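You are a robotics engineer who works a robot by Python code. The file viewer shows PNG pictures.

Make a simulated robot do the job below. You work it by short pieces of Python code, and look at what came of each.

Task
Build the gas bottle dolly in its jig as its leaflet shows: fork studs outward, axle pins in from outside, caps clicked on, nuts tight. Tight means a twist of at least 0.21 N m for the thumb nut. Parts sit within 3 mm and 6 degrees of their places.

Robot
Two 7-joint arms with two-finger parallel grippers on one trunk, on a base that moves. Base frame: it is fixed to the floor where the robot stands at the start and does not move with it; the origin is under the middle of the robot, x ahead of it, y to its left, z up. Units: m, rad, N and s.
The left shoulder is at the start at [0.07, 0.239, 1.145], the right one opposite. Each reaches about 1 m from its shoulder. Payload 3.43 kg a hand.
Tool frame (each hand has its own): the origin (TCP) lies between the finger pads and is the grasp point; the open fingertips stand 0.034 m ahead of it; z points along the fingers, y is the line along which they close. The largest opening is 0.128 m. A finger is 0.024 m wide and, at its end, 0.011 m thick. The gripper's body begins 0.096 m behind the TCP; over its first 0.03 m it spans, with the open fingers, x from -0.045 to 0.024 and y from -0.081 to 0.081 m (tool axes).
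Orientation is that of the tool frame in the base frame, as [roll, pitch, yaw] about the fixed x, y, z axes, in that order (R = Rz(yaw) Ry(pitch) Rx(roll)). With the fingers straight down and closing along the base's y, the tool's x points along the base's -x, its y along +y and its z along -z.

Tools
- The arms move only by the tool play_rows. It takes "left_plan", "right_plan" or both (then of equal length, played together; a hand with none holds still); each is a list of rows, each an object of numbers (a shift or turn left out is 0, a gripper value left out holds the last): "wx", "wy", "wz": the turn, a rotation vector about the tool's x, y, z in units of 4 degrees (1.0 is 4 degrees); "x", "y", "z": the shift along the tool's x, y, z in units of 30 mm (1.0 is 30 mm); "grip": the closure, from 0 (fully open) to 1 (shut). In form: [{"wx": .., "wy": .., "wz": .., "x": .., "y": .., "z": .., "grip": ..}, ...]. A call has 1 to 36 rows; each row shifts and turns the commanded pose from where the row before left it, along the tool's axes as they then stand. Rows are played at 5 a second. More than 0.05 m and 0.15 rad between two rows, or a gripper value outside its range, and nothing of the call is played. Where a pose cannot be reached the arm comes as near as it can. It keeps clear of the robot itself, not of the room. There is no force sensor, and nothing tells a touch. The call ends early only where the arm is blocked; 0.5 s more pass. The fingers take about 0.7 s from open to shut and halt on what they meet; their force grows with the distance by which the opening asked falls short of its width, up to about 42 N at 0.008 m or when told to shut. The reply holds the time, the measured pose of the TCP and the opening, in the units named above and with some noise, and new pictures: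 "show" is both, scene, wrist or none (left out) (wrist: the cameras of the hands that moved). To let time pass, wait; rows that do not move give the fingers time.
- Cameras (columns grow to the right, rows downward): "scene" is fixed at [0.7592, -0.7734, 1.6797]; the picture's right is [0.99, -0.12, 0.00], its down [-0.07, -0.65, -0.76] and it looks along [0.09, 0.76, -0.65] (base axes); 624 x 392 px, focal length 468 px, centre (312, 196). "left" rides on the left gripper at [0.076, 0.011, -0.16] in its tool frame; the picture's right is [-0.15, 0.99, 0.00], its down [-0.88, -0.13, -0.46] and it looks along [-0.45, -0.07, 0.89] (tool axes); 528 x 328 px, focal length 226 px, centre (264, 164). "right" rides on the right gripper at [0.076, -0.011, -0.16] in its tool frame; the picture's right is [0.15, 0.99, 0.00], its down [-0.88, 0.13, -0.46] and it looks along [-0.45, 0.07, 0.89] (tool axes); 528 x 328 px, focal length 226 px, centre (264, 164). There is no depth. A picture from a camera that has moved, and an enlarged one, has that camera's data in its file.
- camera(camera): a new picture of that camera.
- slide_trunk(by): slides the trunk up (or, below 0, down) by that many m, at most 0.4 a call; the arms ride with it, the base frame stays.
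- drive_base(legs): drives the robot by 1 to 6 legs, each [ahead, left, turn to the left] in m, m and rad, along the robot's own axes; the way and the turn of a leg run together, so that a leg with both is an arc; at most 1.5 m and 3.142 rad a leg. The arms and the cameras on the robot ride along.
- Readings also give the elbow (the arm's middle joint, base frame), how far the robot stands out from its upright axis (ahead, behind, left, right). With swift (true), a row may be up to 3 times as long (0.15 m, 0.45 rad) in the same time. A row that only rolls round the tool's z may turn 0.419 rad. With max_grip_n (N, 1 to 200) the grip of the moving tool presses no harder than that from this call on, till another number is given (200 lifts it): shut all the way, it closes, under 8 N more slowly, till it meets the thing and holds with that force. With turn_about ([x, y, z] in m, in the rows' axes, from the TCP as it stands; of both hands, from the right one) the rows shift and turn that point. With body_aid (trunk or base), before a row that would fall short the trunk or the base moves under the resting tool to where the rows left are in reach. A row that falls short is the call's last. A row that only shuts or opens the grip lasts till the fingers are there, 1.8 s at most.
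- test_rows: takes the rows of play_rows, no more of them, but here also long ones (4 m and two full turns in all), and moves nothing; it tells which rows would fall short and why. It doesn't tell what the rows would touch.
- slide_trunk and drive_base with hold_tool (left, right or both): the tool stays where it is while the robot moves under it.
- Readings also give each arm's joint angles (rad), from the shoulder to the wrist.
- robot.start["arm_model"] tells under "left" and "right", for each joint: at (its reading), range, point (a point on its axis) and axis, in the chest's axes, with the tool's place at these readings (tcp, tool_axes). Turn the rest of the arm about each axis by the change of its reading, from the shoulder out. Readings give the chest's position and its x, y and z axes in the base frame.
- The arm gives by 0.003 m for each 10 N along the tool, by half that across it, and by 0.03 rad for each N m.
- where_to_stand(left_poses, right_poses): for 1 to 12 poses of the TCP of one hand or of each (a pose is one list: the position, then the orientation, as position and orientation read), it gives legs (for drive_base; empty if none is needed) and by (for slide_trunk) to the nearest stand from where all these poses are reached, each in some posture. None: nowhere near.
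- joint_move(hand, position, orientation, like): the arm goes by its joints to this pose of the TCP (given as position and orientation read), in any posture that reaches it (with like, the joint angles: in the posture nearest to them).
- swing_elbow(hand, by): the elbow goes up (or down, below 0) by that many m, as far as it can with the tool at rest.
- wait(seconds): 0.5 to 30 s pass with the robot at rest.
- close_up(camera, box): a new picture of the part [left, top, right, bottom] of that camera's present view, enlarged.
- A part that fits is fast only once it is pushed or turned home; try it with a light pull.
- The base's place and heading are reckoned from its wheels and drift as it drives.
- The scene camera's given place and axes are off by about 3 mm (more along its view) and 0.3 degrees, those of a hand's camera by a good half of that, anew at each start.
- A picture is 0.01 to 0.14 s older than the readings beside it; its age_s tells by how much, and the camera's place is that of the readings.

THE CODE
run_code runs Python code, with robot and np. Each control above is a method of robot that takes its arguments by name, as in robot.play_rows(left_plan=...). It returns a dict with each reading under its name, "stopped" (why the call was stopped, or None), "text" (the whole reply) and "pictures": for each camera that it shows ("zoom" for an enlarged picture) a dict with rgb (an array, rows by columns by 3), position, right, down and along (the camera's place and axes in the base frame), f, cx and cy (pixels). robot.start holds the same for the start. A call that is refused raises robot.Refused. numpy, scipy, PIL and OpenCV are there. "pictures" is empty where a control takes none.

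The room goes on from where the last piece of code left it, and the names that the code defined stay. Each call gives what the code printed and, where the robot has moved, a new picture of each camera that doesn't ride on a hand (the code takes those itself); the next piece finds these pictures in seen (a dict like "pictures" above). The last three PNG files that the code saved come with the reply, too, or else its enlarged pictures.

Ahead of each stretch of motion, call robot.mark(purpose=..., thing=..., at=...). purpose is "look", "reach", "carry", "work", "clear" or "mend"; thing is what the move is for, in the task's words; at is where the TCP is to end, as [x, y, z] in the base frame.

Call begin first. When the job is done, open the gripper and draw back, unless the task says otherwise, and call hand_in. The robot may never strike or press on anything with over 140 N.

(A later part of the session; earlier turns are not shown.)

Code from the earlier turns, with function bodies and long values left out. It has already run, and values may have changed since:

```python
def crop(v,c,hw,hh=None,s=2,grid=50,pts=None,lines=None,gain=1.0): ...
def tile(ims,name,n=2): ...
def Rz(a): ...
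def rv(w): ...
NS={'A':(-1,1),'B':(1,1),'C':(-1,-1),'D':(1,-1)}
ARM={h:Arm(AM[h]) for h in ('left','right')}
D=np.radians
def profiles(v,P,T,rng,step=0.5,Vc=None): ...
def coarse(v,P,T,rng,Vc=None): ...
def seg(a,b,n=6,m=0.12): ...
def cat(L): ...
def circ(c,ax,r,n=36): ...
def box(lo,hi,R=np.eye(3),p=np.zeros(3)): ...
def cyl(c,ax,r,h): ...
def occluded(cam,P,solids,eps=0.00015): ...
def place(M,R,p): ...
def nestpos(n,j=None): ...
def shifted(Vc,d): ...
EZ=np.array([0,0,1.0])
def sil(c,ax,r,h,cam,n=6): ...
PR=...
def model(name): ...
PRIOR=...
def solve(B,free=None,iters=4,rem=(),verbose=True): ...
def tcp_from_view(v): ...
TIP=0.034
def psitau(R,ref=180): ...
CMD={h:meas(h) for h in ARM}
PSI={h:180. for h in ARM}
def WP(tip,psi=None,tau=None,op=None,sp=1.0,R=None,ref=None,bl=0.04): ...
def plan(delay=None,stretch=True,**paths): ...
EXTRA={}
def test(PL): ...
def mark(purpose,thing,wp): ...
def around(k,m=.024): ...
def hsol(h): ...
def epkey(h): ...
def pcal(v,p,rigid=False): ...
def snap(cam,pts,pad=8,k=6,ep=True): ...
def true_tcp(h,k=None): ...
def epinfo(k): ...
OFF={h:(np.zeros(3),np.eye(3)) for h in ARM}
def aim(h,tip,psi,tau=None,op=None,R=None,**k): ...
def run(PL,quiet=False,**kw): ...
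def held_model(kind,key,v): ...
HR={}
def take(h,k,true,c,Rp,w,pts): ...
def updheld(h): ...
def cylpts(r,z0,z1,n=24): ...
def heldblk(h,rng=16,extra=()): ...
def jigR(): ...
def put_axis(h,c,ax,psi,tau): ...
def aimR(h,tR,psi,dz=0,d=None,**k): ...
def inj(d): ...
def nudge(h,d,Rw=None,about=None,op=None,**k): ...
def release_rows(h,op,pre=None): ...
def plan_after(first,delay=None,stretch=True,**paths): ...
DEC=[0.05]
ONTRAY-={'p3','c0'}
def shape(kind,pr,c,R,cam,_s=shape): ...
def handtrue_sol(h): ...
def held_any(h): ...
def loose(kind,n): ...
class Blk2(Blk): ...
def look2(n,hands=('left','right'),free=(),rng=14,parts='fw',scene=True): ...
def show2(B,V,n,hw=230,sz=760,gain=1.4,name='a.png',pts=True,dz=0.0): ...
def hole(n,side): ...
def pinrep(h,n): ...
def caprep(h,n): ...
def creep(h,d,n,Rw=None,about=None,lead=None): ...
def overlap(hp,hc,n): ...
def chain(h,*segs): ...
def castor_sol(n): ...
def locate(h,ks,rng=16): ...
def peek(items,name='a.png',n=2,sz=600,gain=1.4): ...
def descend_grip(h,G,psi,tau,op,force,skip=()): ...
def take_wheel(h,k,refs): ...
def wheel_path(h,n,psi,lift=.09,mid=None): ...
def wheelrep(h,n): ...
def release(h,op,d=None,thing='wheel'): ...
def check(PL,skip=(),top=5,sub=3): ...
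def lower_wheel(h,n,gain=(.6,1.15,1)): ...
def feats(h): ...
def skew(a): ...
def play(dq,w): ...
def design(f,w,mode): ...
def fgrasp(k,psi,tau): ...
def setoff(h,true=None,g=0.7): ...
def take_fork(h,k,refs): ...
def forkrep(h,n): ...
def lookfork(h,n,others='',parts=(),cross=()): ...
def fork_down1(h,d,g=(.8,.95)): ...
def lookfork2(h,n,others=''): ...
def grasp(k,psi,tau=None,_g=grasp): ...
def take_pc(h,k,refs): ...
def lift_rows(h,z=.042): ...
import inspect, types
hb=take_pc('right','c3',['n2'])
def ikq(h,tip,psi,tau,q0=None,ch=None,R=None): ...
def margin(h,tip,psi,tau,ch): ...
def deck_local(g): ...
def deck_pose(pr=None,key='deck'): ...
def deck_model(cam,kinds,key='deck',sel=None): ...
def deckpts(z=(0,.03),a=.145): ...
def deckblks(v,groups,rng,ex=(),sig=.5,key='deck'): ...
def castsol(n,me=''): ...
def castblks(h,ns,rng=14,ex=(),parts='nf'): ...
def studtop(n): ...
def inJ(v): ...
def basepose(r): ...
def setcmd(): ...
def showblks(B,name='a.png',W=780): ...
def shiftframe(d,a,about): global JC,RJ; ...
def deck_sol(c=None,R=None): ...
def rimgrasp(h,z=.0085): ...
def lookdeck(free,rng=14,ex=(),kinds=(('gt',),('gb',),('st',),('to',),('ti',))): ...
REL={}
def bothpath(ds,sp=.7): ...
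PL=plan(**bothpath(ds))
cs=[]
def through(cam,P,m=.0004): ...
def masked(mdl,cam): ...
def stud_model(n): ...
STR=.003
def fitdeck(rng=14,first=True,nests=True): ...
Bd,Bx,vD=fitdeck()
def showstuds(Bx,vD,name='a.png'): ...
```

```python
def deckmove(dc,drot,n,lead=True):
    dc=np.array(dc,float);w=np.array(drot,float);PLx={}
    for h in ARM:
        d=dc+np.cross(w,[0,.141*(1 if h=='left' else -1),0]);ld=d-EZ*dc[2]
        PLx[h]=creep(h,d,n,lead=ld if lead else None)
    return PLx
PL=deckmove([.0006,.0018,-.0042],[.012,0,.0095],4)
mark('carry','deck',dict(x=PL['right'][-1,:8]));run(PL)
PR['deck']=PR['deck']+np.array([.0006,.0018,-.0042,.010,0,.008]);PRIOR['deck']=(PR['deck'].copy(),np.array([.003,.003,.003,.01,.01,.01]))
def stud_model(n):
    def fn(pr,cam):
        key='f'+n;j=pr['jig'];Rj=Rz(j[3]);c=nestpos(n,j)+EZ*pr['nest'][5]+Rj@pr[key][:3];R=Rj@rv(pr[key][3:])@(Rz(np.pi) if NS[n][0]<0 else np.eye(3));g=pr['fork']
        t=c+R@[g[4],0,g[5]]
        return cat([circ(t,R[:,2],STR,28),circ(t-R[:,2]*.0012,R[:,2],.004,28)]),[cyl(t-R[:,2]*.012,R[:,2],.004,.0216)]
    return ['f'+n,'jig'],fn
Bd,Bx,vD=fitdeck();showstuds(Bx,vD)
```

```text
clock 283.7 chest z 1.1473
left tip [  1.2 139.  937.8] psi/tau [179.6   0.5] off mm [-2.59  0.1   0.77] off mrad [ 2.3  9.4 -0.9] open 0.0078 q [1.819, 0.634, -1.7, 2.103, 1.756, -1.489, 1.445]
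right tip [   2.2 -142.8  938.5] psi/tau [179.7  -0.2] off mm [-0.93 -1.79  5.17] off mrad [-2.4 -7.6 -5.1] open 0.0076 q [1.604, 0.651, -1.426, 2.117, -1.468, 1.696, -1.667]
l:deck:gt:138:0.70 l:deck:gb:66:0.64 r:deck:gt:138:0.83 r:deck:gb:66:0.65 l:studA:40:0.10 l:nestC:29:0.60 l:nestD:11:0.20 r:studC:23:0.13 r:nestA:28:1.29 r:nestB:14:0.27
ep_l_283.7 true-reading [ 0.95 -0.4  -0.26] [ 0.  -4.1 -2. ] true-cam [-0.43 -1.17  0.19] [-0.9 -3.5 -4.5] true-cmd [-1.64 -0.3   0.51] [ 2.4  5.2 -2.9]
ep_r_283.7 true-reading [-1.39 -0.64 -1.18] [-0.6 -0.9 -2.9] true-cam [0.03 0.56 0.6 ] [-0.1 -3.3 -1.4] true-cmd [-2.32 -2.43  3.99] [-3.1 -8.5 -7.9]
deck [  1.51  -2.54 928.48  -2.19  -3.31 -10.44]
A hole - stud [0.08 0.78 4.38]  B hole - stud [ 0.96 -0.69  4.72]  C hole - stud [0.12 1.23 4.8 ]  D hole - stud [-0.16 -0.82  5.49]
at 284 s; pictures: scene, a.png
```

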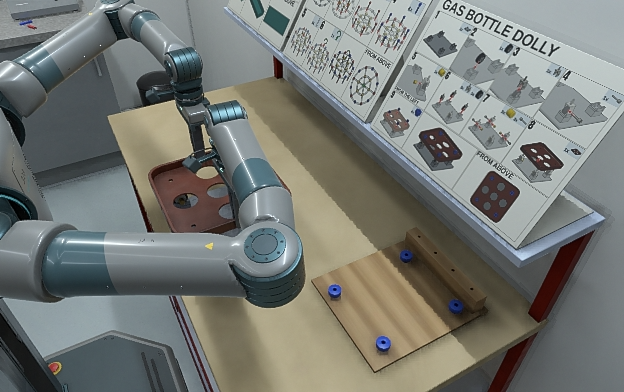

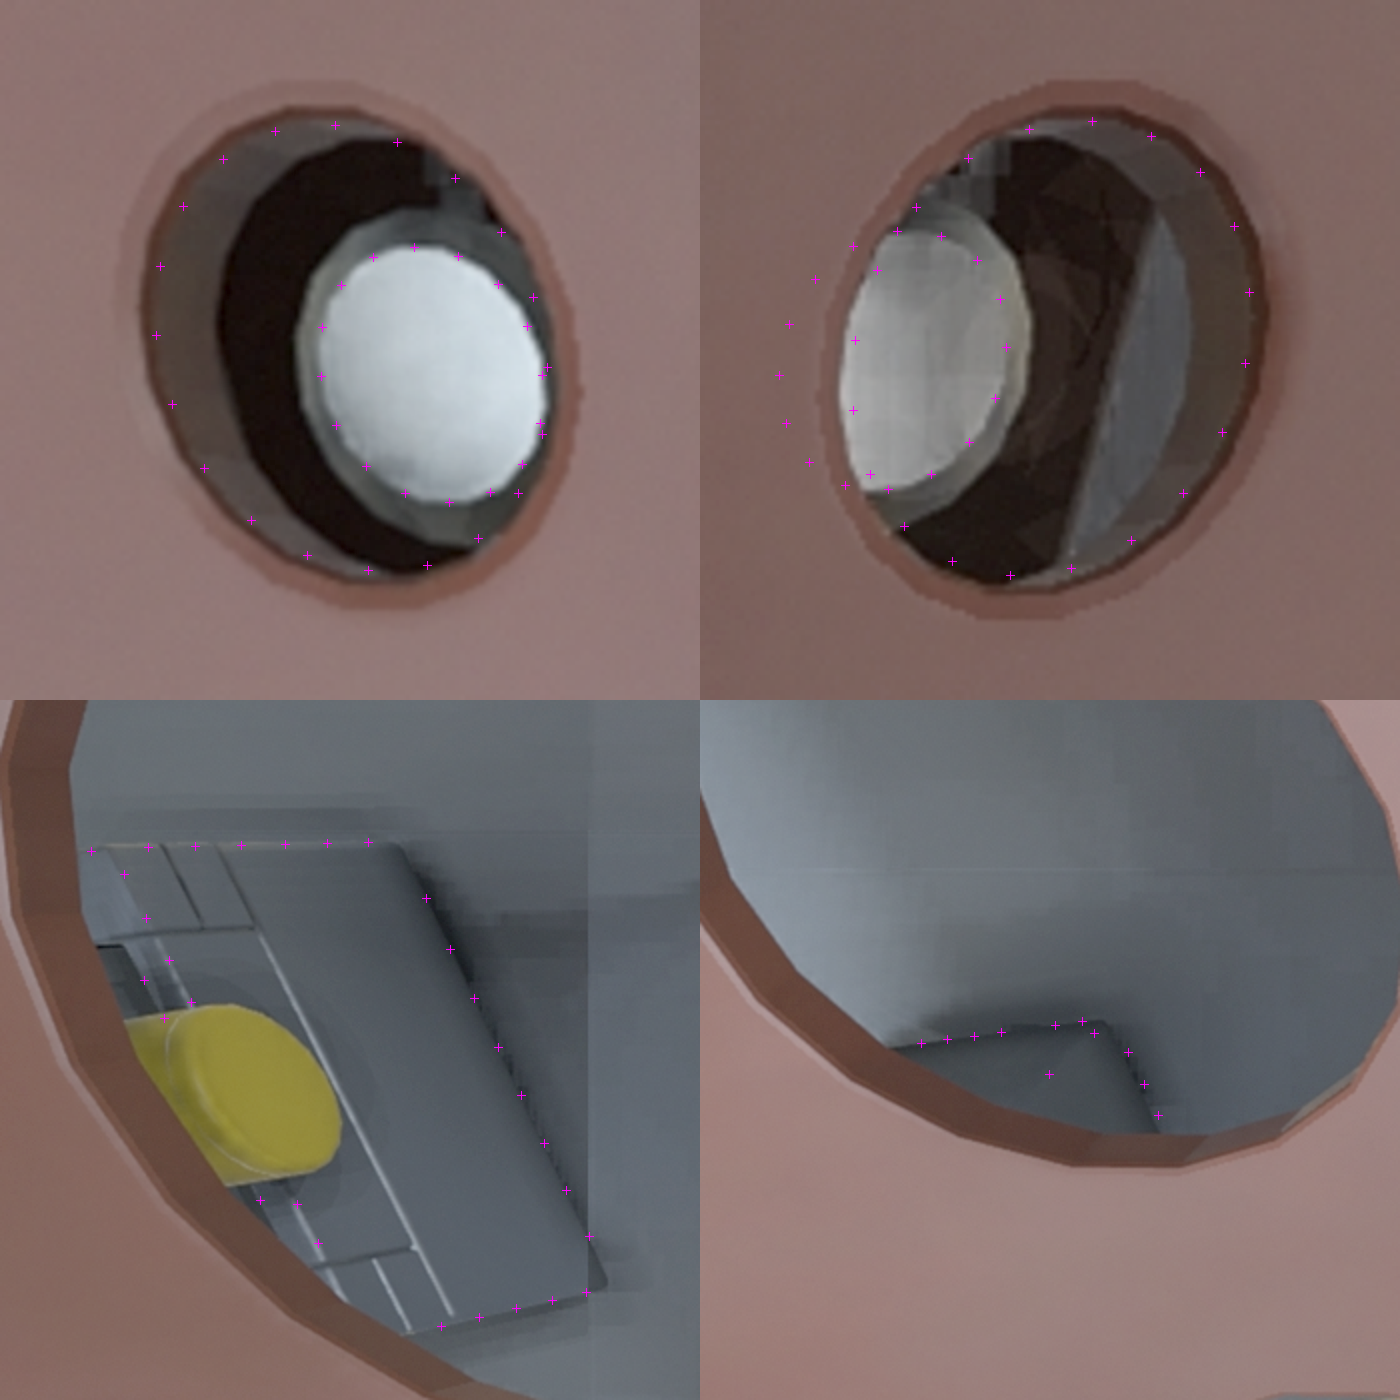

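```python
PL=deckmove([-.0002,-.0001,-.0110],[.002,0,.0055],7)
mark('carry','deck',dict(x=PL['right'][-1,:8]));run(PL)
PR['deck']=PR['deck']+np.array([-.0002,-.0001,-.0105,.002,0,.005]);PRIOR['deck']=(PR['deck'].copy(),np.array([.003,.003,.003,.01,.01,.01]))
Bd,Bx,vD=fitdeck();showstuds(Bx,vD)
```

```text
clock 285.6 chest z 1.1473
left tip [ -0.3 137.9 925.7] psi/tau [179.8   0.5] off mm [-3.13 -0.89 -0.62] off mrad [3.3 9.4 2.1] open 0.0078 q [1.801, 0.634, -1.709, 2.112, 1.733, -1.477, 1.459]
right tip [   0.8 -143.3  925.8] psi/tau [179.9  -0.1] off mm [-2.87 -2.15  3.75] off mrad [ 0.6 -5.6 -1.1] open 0.0076 q [1.583, 0.654, -1.435, 2.122, -1.492, 1.684, -1.67]
l:deck:gt:139:0.60 l:deck:gb:66:0.60 r:deck:gt:141:0.84 r:deck:gb:68:0.67 l:studA:56:0.34 l:nestC:16:0.35 r:studC:56:0.28 r:nestA:14:0.57
ep_l_285.6 true-reading [ 0.76  0.12 -0.2 ] [-0.6 -0.9 -0.6] true-cam [-0.91 -1.29 -0.1 ] [-0.1 -1.  -4. ] true-cmd [-2.37 -0.77 -0.81] [2.7 8.5 1.5]
ep_r_285.6 true-reading [-0.42 -0.56 -1.17] [-1.6 -1.  -4.8] true-cam [-0.81  0.7  -0.62] [-1.6 -0.2 -3.3] true-cmd [-3.29 -2.71  2.58] [-1.1 -6.6 -5.8]
deck [  0.55  -2.95 916.17   0.81   0.78  -5.24]
A hole - stud [-1.38 -0.12 -7.26]  B hole - stud [-0.49 -0.61 -7.7 ]  C hole - stud [-0.34  0.32 -7.41]  D hole - stud [-0.62 -0.73 -7.49]
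at 286 s; pictures: scene, a.png
```

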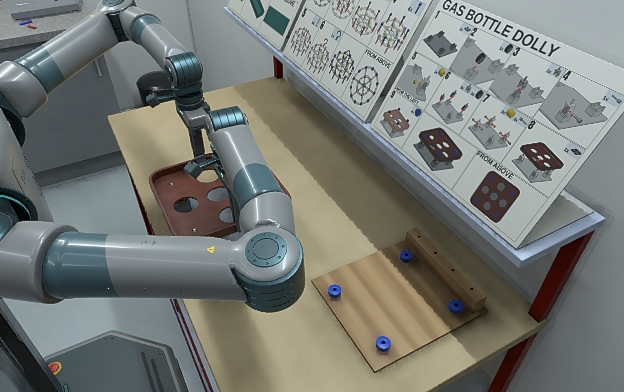

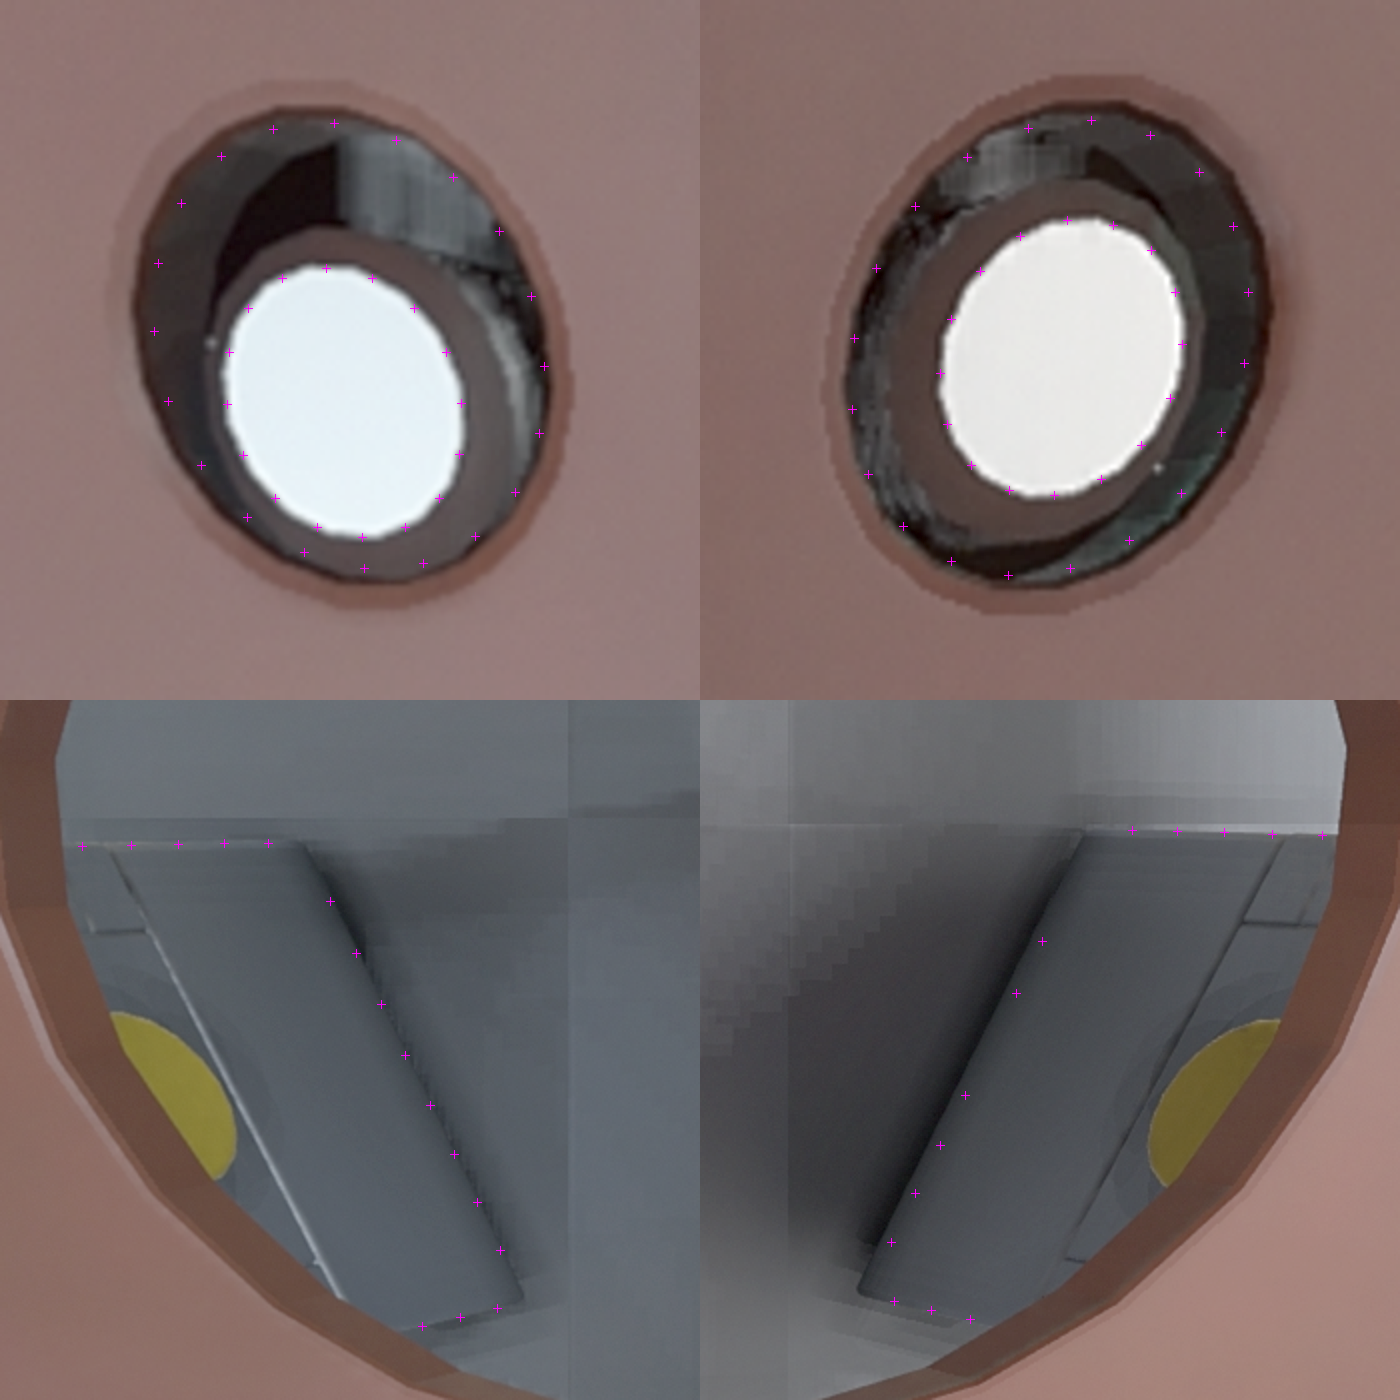

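```python
PL=deckmove([.0006,.0002,-.0166],[0,0,0],7)
mark('carry','deck',dict(x=PL['right'][-1,:8]));run(PL)
PR['deck']=PR['deck']+np.array([.0006,.0002,-.015,0,0,0]);PRIOR['deck']=(PR['deck'].copy(),np.array([.003,.003,.003,.01,.01,.01]))
Bd,Bx,vD=fitdeck();showstuds(Bx,vD)
```

```text
clock 287.4 chest z 1.1475
left tip [  0.6 137.7 910.7] psi/tau [179.8   0.3] off mm [-2.85 -1.32  0.98] off mrad [2.3 6.4 2.1] open 0.0078 q [1.773, 0.635, -1.721, 2.114, 1.7, -1.463, 1.459]
right tip [   2.2 -142.7  911.5] psi/tau [179.9  -0.2] off mm [-2.07 -1.73  6.05] off mrad [-0.4 -7.6 -1.1] open 0.0076 q [1.559, 0.654, -1.447, 2.122, -1.525, 1.672, -1.672]
l:deck:gt:138:0.75 l:deck:gb:66:0.67 r:deck:gt:140:0.86 r:deck:gb:67:0.67 l:studA:56:0.25 l:nestC:10:0.94 r:studC:56:0.18 r:nestA:10:0.44
ep_l_287.4 true-reading [ 1.07  0.76 -0.26] [-1.4  4.4 -1.7] true-cam [ 0.32 -1.5  -0.76] [-0.9  1.  -4.4] true-cmd [-1.78 -0.56  0.72] [ 0.9 10.8  0.4]
ep_r_287.4 true-reading [-0.66 -0.75 -1.25] [-2.4  2.3 -3.8] true-cam [-0.92  1.01 -0.89] [-1.6  1.3 -0.5] true-cmd [-2.73 -2.48  4.8 ] [-2.9 -5.3 -4.9]
deck [  1.56  -2.48 901.43  -0.34   1.12  -4.48]
A hole - stud [ -0.45   0.28 -22.07]  B hole - stud [  0.44  -0.06 -22.58]  C hole - stud [  0.73   0.72 -22.01]  D hole - stud [  0.46  -0.19 -22.16]
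at 287 s; pictures: scene, a.png
```

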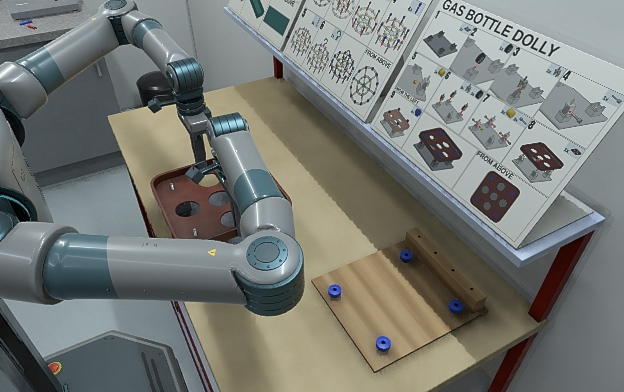

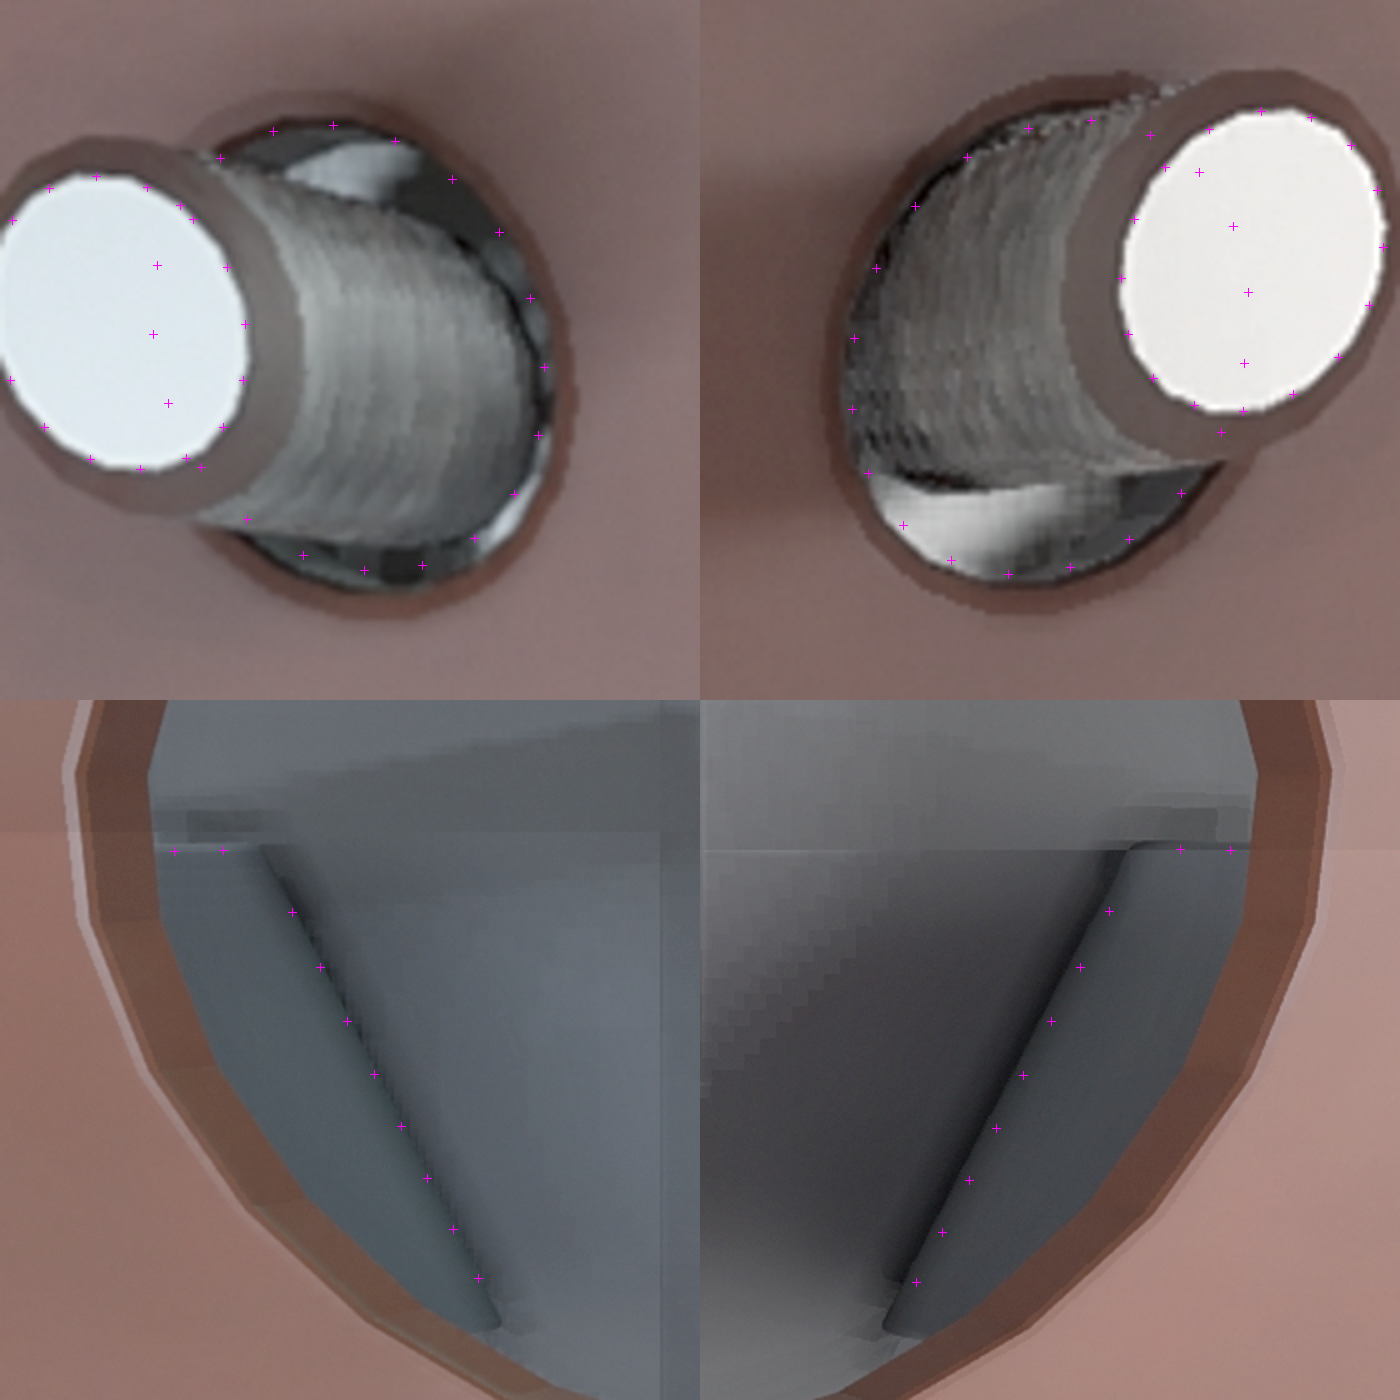

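```python
EXTRA['deck']=deck_sol()
print(PR['nut'],PR['zt'])
peek([('scene',np.r_[PR[k],.838],.024) for k in('n0','n1','n2','n3')],n=4,sz=400)
```

```text
[0.0044 0.0197] [0.8273]
at 287 s; pictures: a.png
```

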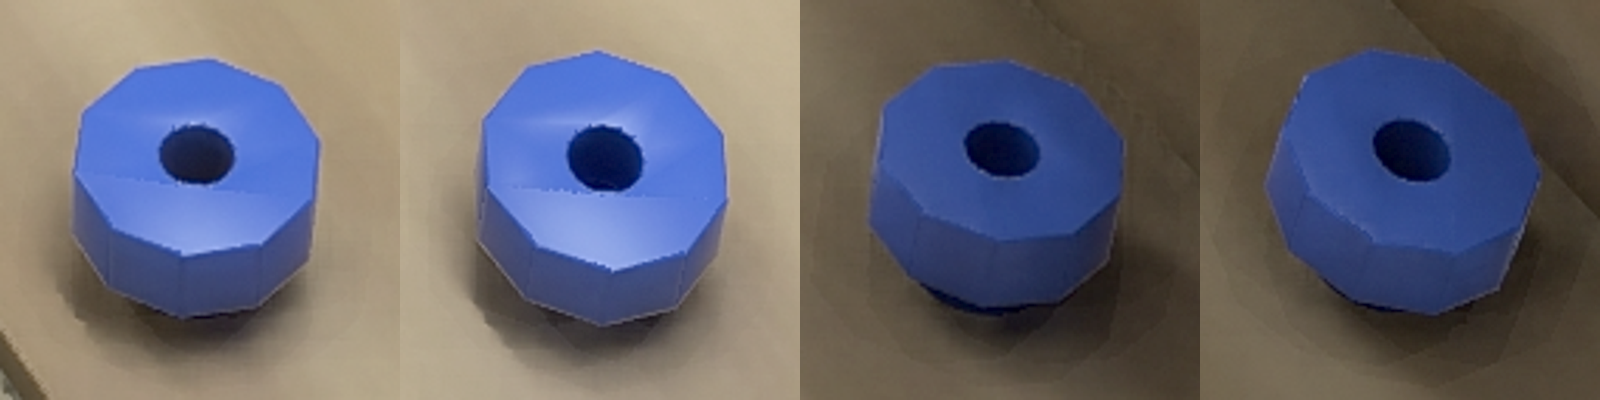

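```python
# ng: circumradius, knob bottom, total height, hub r, bore r ; local origin = hub bottom centre, a flat's normal along local x
PR['ng']=np.array([.0150,.0075,.0197,.009,.0044]);PRIOR['ng']=(PR['ng'].copy(),np.array([.001,.002,.0005,.002,.0003]))
def m_nut(g):
    Rn,zk,H,rh,rb=g;a=np.radians(18+36*np.arange(11));Vx=np.c_[Rn*np.cos(a),Rn*np.sin(a),np.zeros(11)];E=[]
    for i in range(10): E+=[seg(Vx[i]+EZ*H,Vx[i+1]+EZ*H,3,.22),seg(Vx[i]+EZ*zk,Vx[i+1]+EZ*zk,3,.22)]
    E+=[circ([0,0,H],EZ,rb,20),circ([0,0,0],EZ,rh,20)]
    ap=Rn*np.cos(D(18));S=[box([-ap,-Rn*np.sin(D(18)),zk],[ap,Rn*np.sin(D(18)),H],Rz(D(36*i))) for i in range(5)]+[cyl([0,0,zk/2],EZ,rh,zk)]
    return cat(E),S
def nut_model(key): return [key,'ng'],lambda pr,cam:place(m_nut(pr['ng']),rv(np.r_[pr[key][3:5],0])@Rz(pr[key][5]),pr[key][:3])
def nutscore(v,key,extra=()):
    Vc=pcal(v,PR);(P,T),S=nut_model(key)[1](PR,Vc.pos);m=~occluded(Vc.pos,P,list(S)+list(extra));q,n,ss,G,ins=profiles(v,P[m],T[m],1.5,Vc=Vc);return np.minimum(G[ins].max(1),.05).mean()
def nutyaw(v,key,extra=()):
    y0=PR[key][5];sc=[]
    for a in np.arange(-18,18,2): PR[key][5]=y0+D(a);sc.append(nutscore(v,key,extra))
    PR[key][5]=y0+D(-18+2*np.argmax(sc));return np.array(sc)
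BN=[]
for i in range(4):
    k='N%d'%i;PR[k]=np.r_[PR['n%d'%i],PR['zt'][0],0,0,0];v=snap('scene',around('n%d'%i),2);nutyaw(v,k)
    PRIOR[k]=(PR[k].copy(),np.array([.001,.001,.0001,.001,.001,1]));BN.append(Blk2(v,k,nut_model(k)).rematch(3))
solve(BN,free=['ng']+['N%d'%i for i in range(4)],rem=(3,2))
print([round(np.degrees(PR['N%d'%i][5]),1) for i in range(4)],[np.round((PR['N%d'%i][:2]-PR['n%d'%i])*1000,2) for i in range(4)])
tile([b.show(sz=400) for b in BN],'a.png',4)
```

```text
N0 [ 132.16 -349.2   827.3    -0.     -0.02  -81.82] +- [ 0.19  0.27  0.1   1.    1.   34.48]
ng [14.85  7.72 19.66  8.46  4.39] +- [0.05 0.41 0.37 0.37 0.05]
N1 [ 149.13 -509.59  827.3    -0.06    0.04   78.4 ] +- [ 0.19  0.2   0.1   1.    1.   33.96]
N2 [ 335.45 -342.87  827.3    -0.04    0.02  -65.43] +- [ 0.28  0.27  0.1   1.    1.   42.18]
N3 [ 339.39 -511.29  827.3    -0.02   -0.02 -398.11] +- [ 0.28  0.2   0.1   1.    1.   38.89]
s:N0:65:0.19 s:N1:65:0.21 s:N2:71:0.16 s:N3:69:0.28
[np.float64(-4.7), np.float64(4.5), np.float64(-3.7), np.float64(-22.8)] [array([-0.56, -0.06]), array([-0.22,  0.04]), array([-0.52,  0.5 ]), array([-0.06,  0.45])]
at 287 s; pictures: a.png
```

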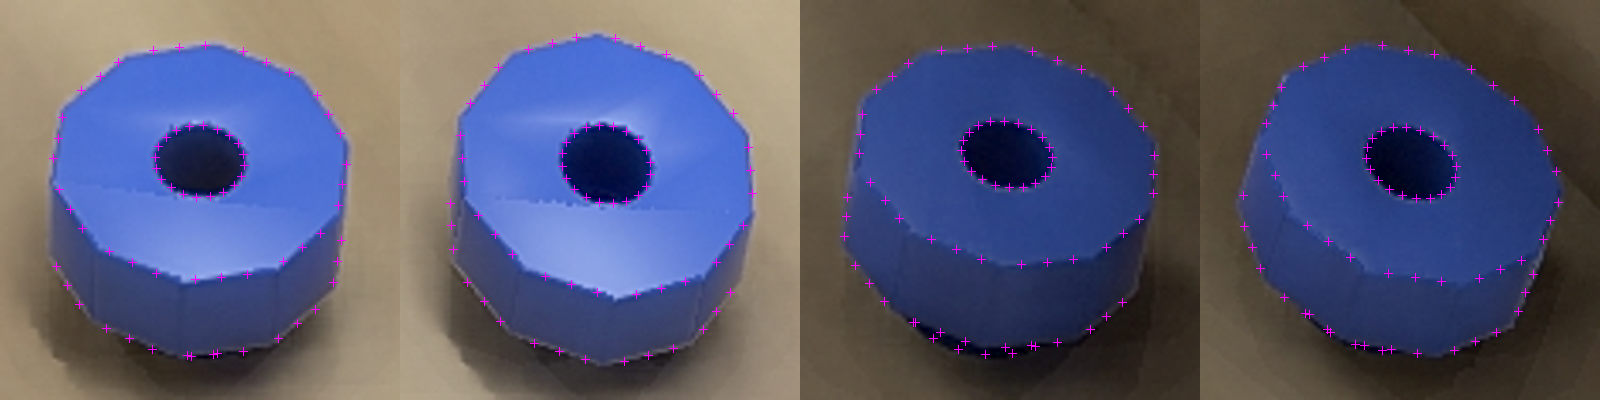

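```python
for i in range(4): PR['n%d'%i]=PR['N%d'%i][:2].copy()
first={h:release_rows(h,.026) for h in ARM}
def nutpsi(k,near): y=np.degrees(PR[k][5])+18;return y+36*np.round((near-y)/36)
psiN=nutpsi('N0',190);ZG=.0062;GN=PR['N0'][:3]+EZ*ZG;print(psiN,GN)
OFF['right']=(np.array([-.001,-.002,.0017]),rv(np.array([-.002,-.004,-.004])))
DEC[0]=.08
L=[nudge('left',[0,0,.04],op=.026,sp=.5,bl=.015),WP([-.03,.36,.985],185,0,.03)]
Rr=[nudge('right',[0,0,.04],op=.026,sp=.5,bl=.015),WP([.07,-.27,.955],186,0,.042),aim('right',GN+EZ*.05,psiN,0,.042,bl=.015),aim('right',GN+EZ*.022,psiN,0,.042,sp=.5)]
PL=plan_after(first,left=L,right=Rr,stretch=False)
check(PL,skip=());print(len(PL['left']));test(PL)
```

```text
193.31232680304393 [ 0.1322 -0.3492  0.8335]
left rows 42 ikerr 0.0000 margin (0.21, 6, 24) q [ 1.68  1.16 -1.38  2.15  1.77 -1.79  1.1 ] | deck:0.1@0 wB:60.4@2 wA:62.6@2 fB:64.8@2 B:65.8@2
right rows 42 ikerr 0.0000 margin (0.25, 6, 17) q [ 1.47  0.89 -1.49  1.63 -1.63  1.58 -2.64] | deck:-1.6@0 n0:8.3@41 tray:26.4@41 table:32.4@41 wD:55.9@2
  between arms 118 mm @0
14
  test: every row is in reach
at 287 s; pictures: scene
```

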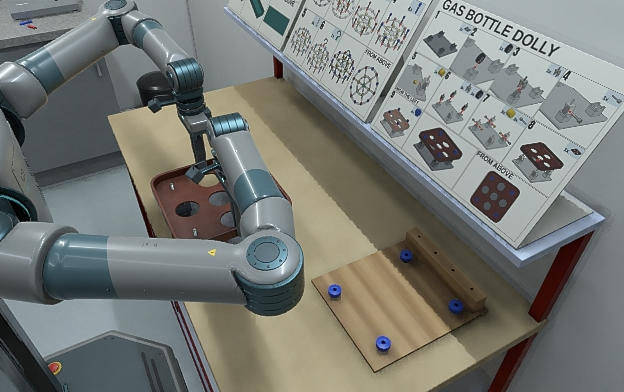

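```python
first={'left':release_rows('left',.026,nudge('left',[0,0,0])),'right':release_rows('right',.026,nudge('right',[0,0,.0022]))}
PL=plan_after(first,left=L,right=Rr,stretch=False)
mark('clear','deck',Rr[0]);run({h:X[:2] for h,X in PL.items()},quiet=True)
mark('reach','thumb nut',aim('right',GN,psiN,0));run({h:X[2:] for h,X in PL.items()})
def nutblk(h,k,rng=16,extra=()):
    c=PR[k][:3];v=snap(h,[c+[a*.018,b*.018,z] for a in(-1,1) for b in(-1,1) for z in(0,.02)],2)
    return Blk2(v,k,nut_model(k),extra=hsol('left')+hsol('right')+list(extra)).first(rng)
def locnuts(h,ks,yaw=()):
    b=[nutblk(h,k) for k in ks]
    for k in ks: PRIOR[k]=(PR[k].copy(),np.array([.0002,.0002,.0001,.001,.001,.05]))
    solve(b,free=[epkey(h)]+list(ks),rem=(3,),verbose=False);print(' '.join('%s:%d:%.2f yaw %.1f'%(x.name,len(x.idx),np.median(np.abs(x.err(PR))),np.degrees(PR[x.name][5])) for x in b));epinfo(epkey(h));return b
b=locnuts('right',['N0','N1'])
tile([x.show(sz=600) for x in b],'a.png',2)
peek([('scene',np.r_[PR['jig'][:2],.91],.17)],name='b.png',n=1,sz=900)
```

```text
clock 291.7 chest z 1.1471
left tip [-32.8 361.5 985.1] psi/tau [185.3  -0.2] off mm [-2.84  1.54  0.1 ] off mrad [ 0.9 -3.9  4.8] open 0.0297 q [1.937, 1.176, -1.681, 2.173, 1.808, -1.677, 1.096]
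right tip [ 129.2 -349.3  857.2] psi/tau [193.2  -0.1] off mm [-4.   -2.12  3.4 ] off mrad [-3.3 -5.3 -6.3] open 0.0415 q [1.468, 0.909, -1.463, 1.67, -1.634, 1.599, -2.618]
N0:60:0.34 yaw -1.8 N1:65:0.51 yaw 2.9
ep_r_291.7 true-reading [ 0.05  0.48 -0.68] [ 0.9 -0.4 -0.4] true-cam [-1.07  0.45  0.66] [-0.3  0.6 -0.8] true-cmd [-3.95 -1.64  2.73] [-2.4 -5.7 -6.7]
at 292 s; pictures: scene, a.png, b.png
```

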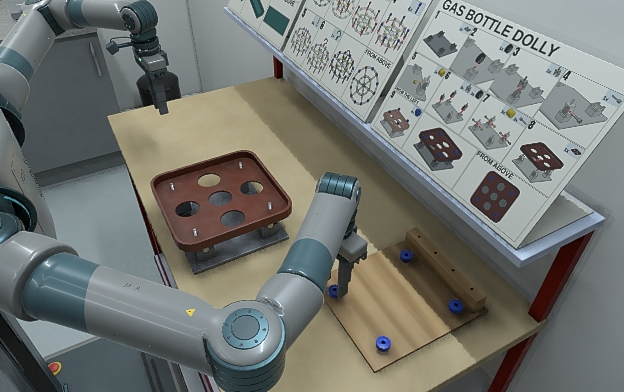

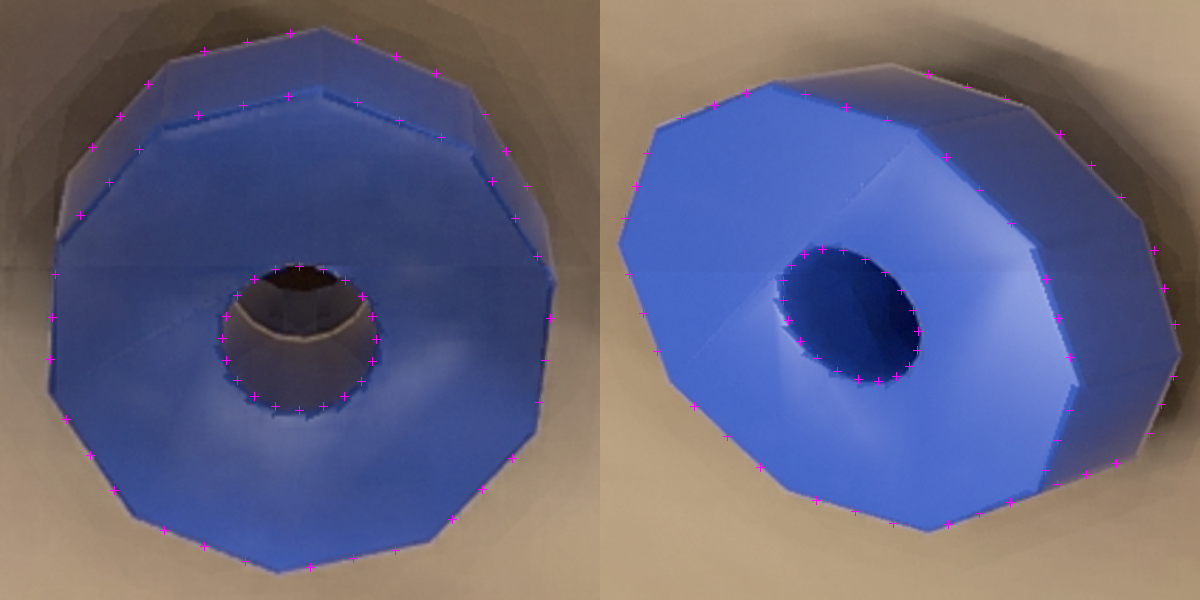

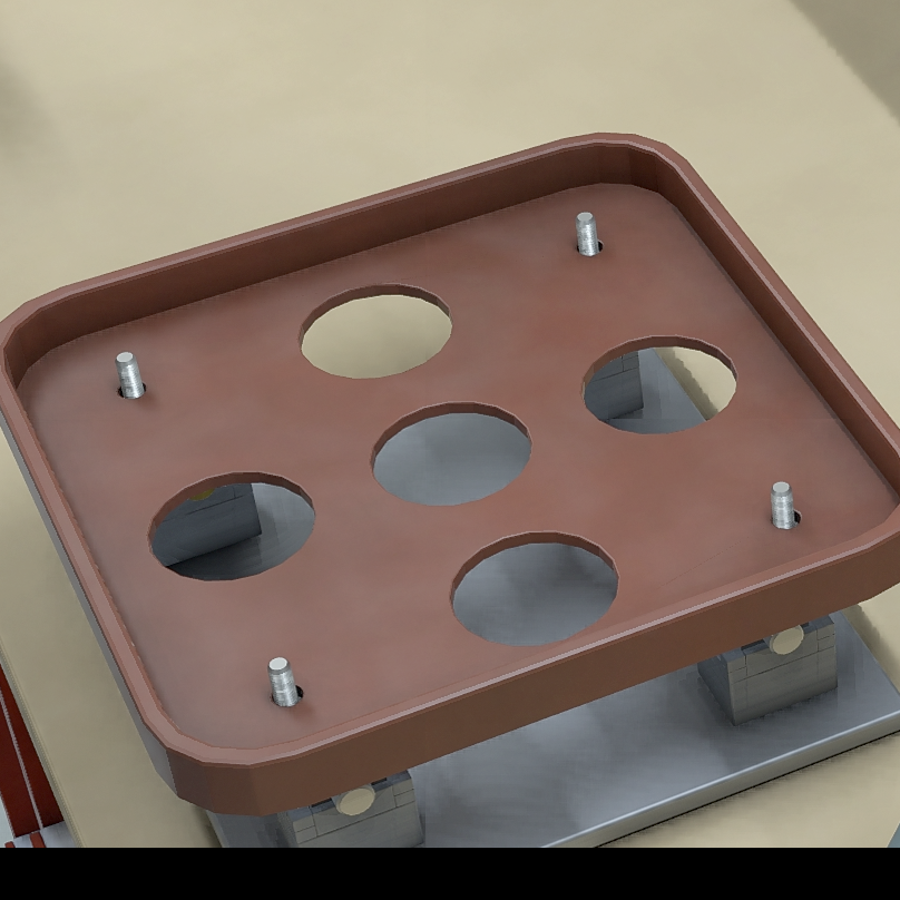

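```python
def resync(h,dt,dw):
    p,R=CMD[h];t=p+R[:,2]*TIP+np.array(dt);R=rv(np.array(dw))@R;CMD[h]=(t-R[:,2]*TIP,R)
resync('right',[-.0035,-.0015,.0024],[-.0028,-.0052,-.0057])
OFF['right']=(np.array([-.0003,-.0001,.0002]),np.eye(3))
# deck and studs from the scene camera while it sees them all
vS=snap('scene',deckpts(),2);PRIOR['deck']=(PR['deck'].copy(),np.array([.001,.001,.0002,.001,.001,.005]));d0=PR['deck'].copy()
Bs=deckblks(vS,[('gt',),('gb',)],3,hsol('right'));solve(Bs,free=['deck'],rem=(2,))
for n in NS:
    k='S'+n;PR[k]=studtop(n);PRIOR[k]=(PR[k].copy(),np.array([.001,.001,.0001]))
def top_model(k): return [k],lambda pr,cam:(cat([circ(pr[k],EZ,STR,24),sil(pr[k]-EZ*.008,EZ,.004,.012,cam,5)]),[])
Bt=[Blk2(vS,'S'+n,top_model('S'+n)).rematch(3) for n in NS];solve(Bt,free=['S'+n for n in NS],rem=(2,))
for n in NS: print(n,np.round((PR['S'+n]-studtop(n))*1000,2))
psiN=nutpsi('N0',190);GN=PR['N0'][:3]+EZ*ZG
DEC[0]=.06;PL=plan(right=[aim('right',GN,psiN,0,.040,sp=.35)]);check(PL,skip=('n0',))
PL['right']=np.vstack([PL['right'],np.r_[PL['right'][-1,:8],0.0]]);run(PL,max_grip_n=20)
b=locnuts('right',['N1'])
```

```text
deck [  2.26  -1.05 901.55   0.11   0.74  -2.33] +- [0.12 0.25 0.19 0.86 0.91 1.46]
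s:deck:gt:160:0.26 s:deck:gb:72:0.26
SA [-92.52  93.56 923.58] +- [0.09 0.2  0.1 ]
SB [ 96.63  92.39 923.87] +- [0.11 0.2  0.1 ]
SC [-94.15 -96.93 923.58] +- [0.08 0.16 0.1 ]
SD [ 95.78 -96.92 923.52] +- [0.1  0.17 0.1 ]
s:SA:34:0.15 s:SB:34:0.16 s:SC:34:0.16 s:SD:34:0.20
A [0.05 0.9  0.01]
B [0.09 0.23 0.  ]
C [0.46 0.85 0.01]
D [0.1  0.79 0.01]
right rows 15 ikerr 0.0000 margin (0.31, 7, 11) q [ 1.48  0.89 -1.55  1.63 -1.63  1.52 -2.69] | tray:6.0@14 table:12.0@14 shelf:105.6@14 n1:107.5@14 deck:118.4@14
  between arms 359 mm @14
clock 294.5 chest z 1.1471
right tip [ 132.8 -350.8  834.5] psi/tau [196.2   0.4] off mm [ 0.4 -1.7  1.2] off mrad [-2.3  6.6 -0.4] open 0.0286 q [1.436, 0.899, -1.473, 1.648, -1.656, 1.571, -2.684]
N1:65:0.64 yaw 2.6
ep_r_294.5 true-reading [-0.13  1.13 -0.16] [ 0.2 -0.6  0.3] true-cam [-0.33  0.97  0.98] [0.8 1.  0.6] true-cmd [ 0.27 -0.58  1.04] [-2.1  6.  -0.1]
at 295 s; pictures: scene, 3638_zoom.png, 3643_zoom.png, 3644_zoom.png
```

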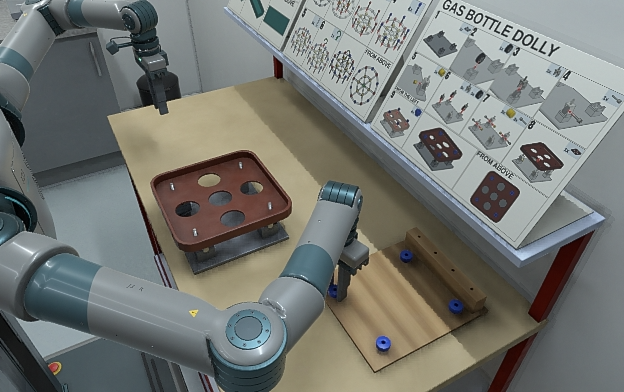

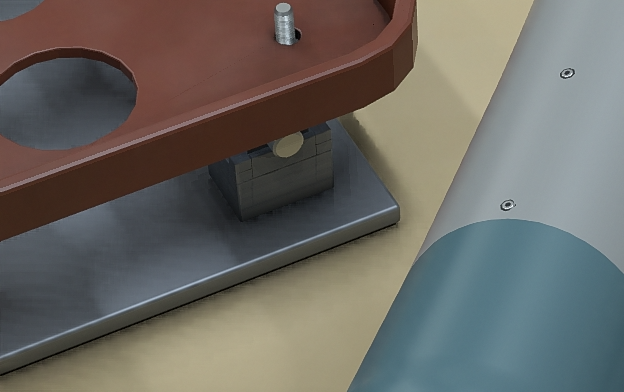

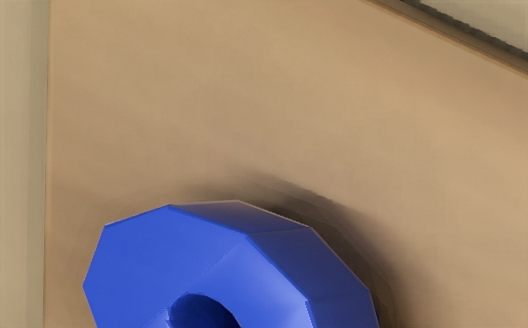

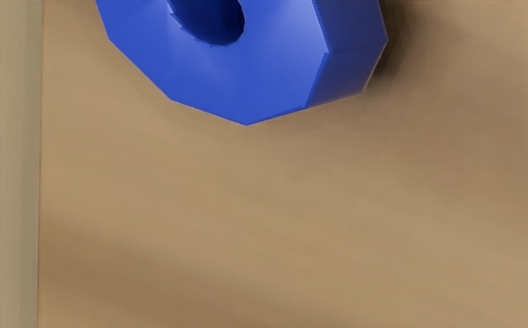

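```python
_shape0=shape
def shape(kind,pr,c,R,cam,_s=_shape0):
    return place(m_nut(pr['ng']),R,c) if kind=='N' else _s(kind,pr,c,R,cam)
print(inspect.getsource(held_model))
NUTPTS=np.vstack([cylpts(.015,.0077,.0197,20),cylpts(.009,0,.0077,12)])
def take_nut(h,k):
    p,R=true_tcp(h);psi=psitau(R,PSI[h])[0]
    take(h,k,(p,R),PR[k][:3],Rz(D(psi-18)),.0284,NUTPTS);ONTRAY.discard('n'+k[1]);key='h_'+k
    PRIOR[key]=(PR[key].copy(),np.array([.0007,.0003,.0005,.008,.008,.03]))
    hb=heldblk(h,10);solve([hb],free=[key],rem=(3,2.5));updheld(h);return hb
hb=take_nut('right','N0');tile([hb.show(sz=700)],'a.png',1)
for n in NS: EXTRA['s'+n]=[cyl(studtop(n)-EZ*.011,EZ,.004,.022)]
def nutpose(h,S,gap,psi,tau=0): return put_axis(h,np.array(S)+EZ*gap,EZ,psi,tau)
psiS=262;tn=nutpose('right',studtop('C'),.034,psiS);print(tn[0],psitau(tn[1],psiS))
DEC[0]=.07
Rr=[nudge('right',[0,0,.05],op=0.,sp=.6,bl=.03),WP([.06,-.25,.965],215,0,0.),aimR('right',tn,psiS,op=0.,sp=.7)]
PL=plan(right=Rr);check(PL);print(len(PL['right']));test(PL)
```

```text
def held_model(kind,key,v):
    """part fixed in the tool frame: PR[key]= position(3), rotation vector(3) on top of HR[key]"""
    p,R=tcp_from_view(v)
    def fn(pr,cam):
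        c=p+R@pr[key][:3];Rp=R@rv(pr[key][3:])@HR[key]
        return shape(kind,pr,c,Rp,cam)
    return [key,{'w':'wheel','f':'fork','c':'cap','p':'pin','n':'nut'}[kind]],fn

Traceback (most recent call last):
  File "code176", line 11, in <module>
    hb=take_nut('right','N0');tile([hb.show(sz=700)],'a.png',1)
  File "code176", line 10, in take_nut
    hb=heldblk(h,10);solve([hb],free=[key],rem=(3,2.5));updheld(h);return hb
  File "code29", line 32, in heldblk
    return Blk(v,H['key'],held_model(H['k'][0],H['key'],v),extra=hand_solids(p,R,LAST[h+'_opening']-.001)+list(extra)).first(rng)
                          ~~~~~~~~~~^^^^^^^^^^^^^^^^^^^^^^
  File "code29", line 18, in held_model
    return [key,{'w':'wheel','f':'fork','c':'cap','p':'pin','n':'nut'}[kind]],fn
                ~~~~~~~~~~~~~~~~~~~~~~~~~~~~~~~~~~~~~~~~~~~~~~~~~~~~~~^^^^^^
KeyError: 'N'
at 295 s; pictures: 3652_zoom.png
```

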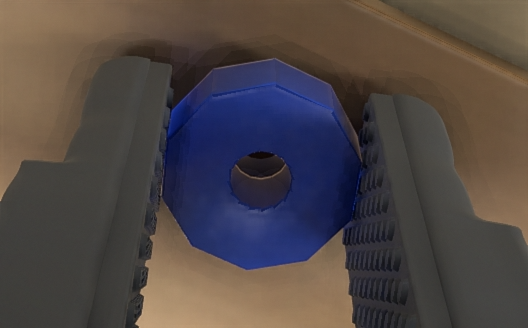

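```python
def held_model(kind,key,v):
    p,R=tcp_from_view(v)
    def fn(pr,cam):
        c=p+R@pr[key][:3];Rp=R@rv(pr[key][3:])@HR[key]
        return shape(kind,pr,c,Rp,cam)
    return [key,{'w':'wheel','f':'fork','c':'cap','p':'pin','N':'ng'}[kind]],fn
hb=take_nut('right','N0');tile([hb.show(sz=700)],'a.png',1)
for n in NS: EXTRA['s'+n]=[cyl(studtop(n)-EZ*.011,EZ,.004,.022)]
def nutpose(h,S,gap,psi,tau=0): return put_axis(h,np.array(S)+EZ*gap,EZ,psi,tau)
psiS=262;tn=nutpose('right',studtop('C'),.034,psiS);print(tn[0],psitau(tn[1],psiS))
DEC[0]=.07
Rr=[nudge('right',[0,0,.05],op=0.,sp=.6,bl=.03),WP([.06,-.25,.965],215,0,0.),aimR('right',tn,psiS,op=0.,sp=.7)]
PL=plan(right=Rr);check(PL);print(len(PL['right']));test(PL)
```

```text
h_N0 [ 0.37  0.01 40.93  0.75  4.98 -6.64] +- [ 0.15  0.11  0.3   5.79  5.02 13.18]
r:h_N0:55:0.18
[-0.0945 -0.0974  0.9645] (np.float64(261.6673025136039), np.float64(0.07981929425825737))
right rows 51 ikerr 0.0000 margin (0.19, 4, 50) q [ 1.58  0.52 -1.29  2.32 -1.37  1.77 -2.75] | tray:1.4@0 table:7.4@0 deck:30.1@37 sC:33.8@46 fC:34.5@46
  between arms 323 mm @50
17
  test: every row is in reach
at 295 s; pictures: scene, a.png
```

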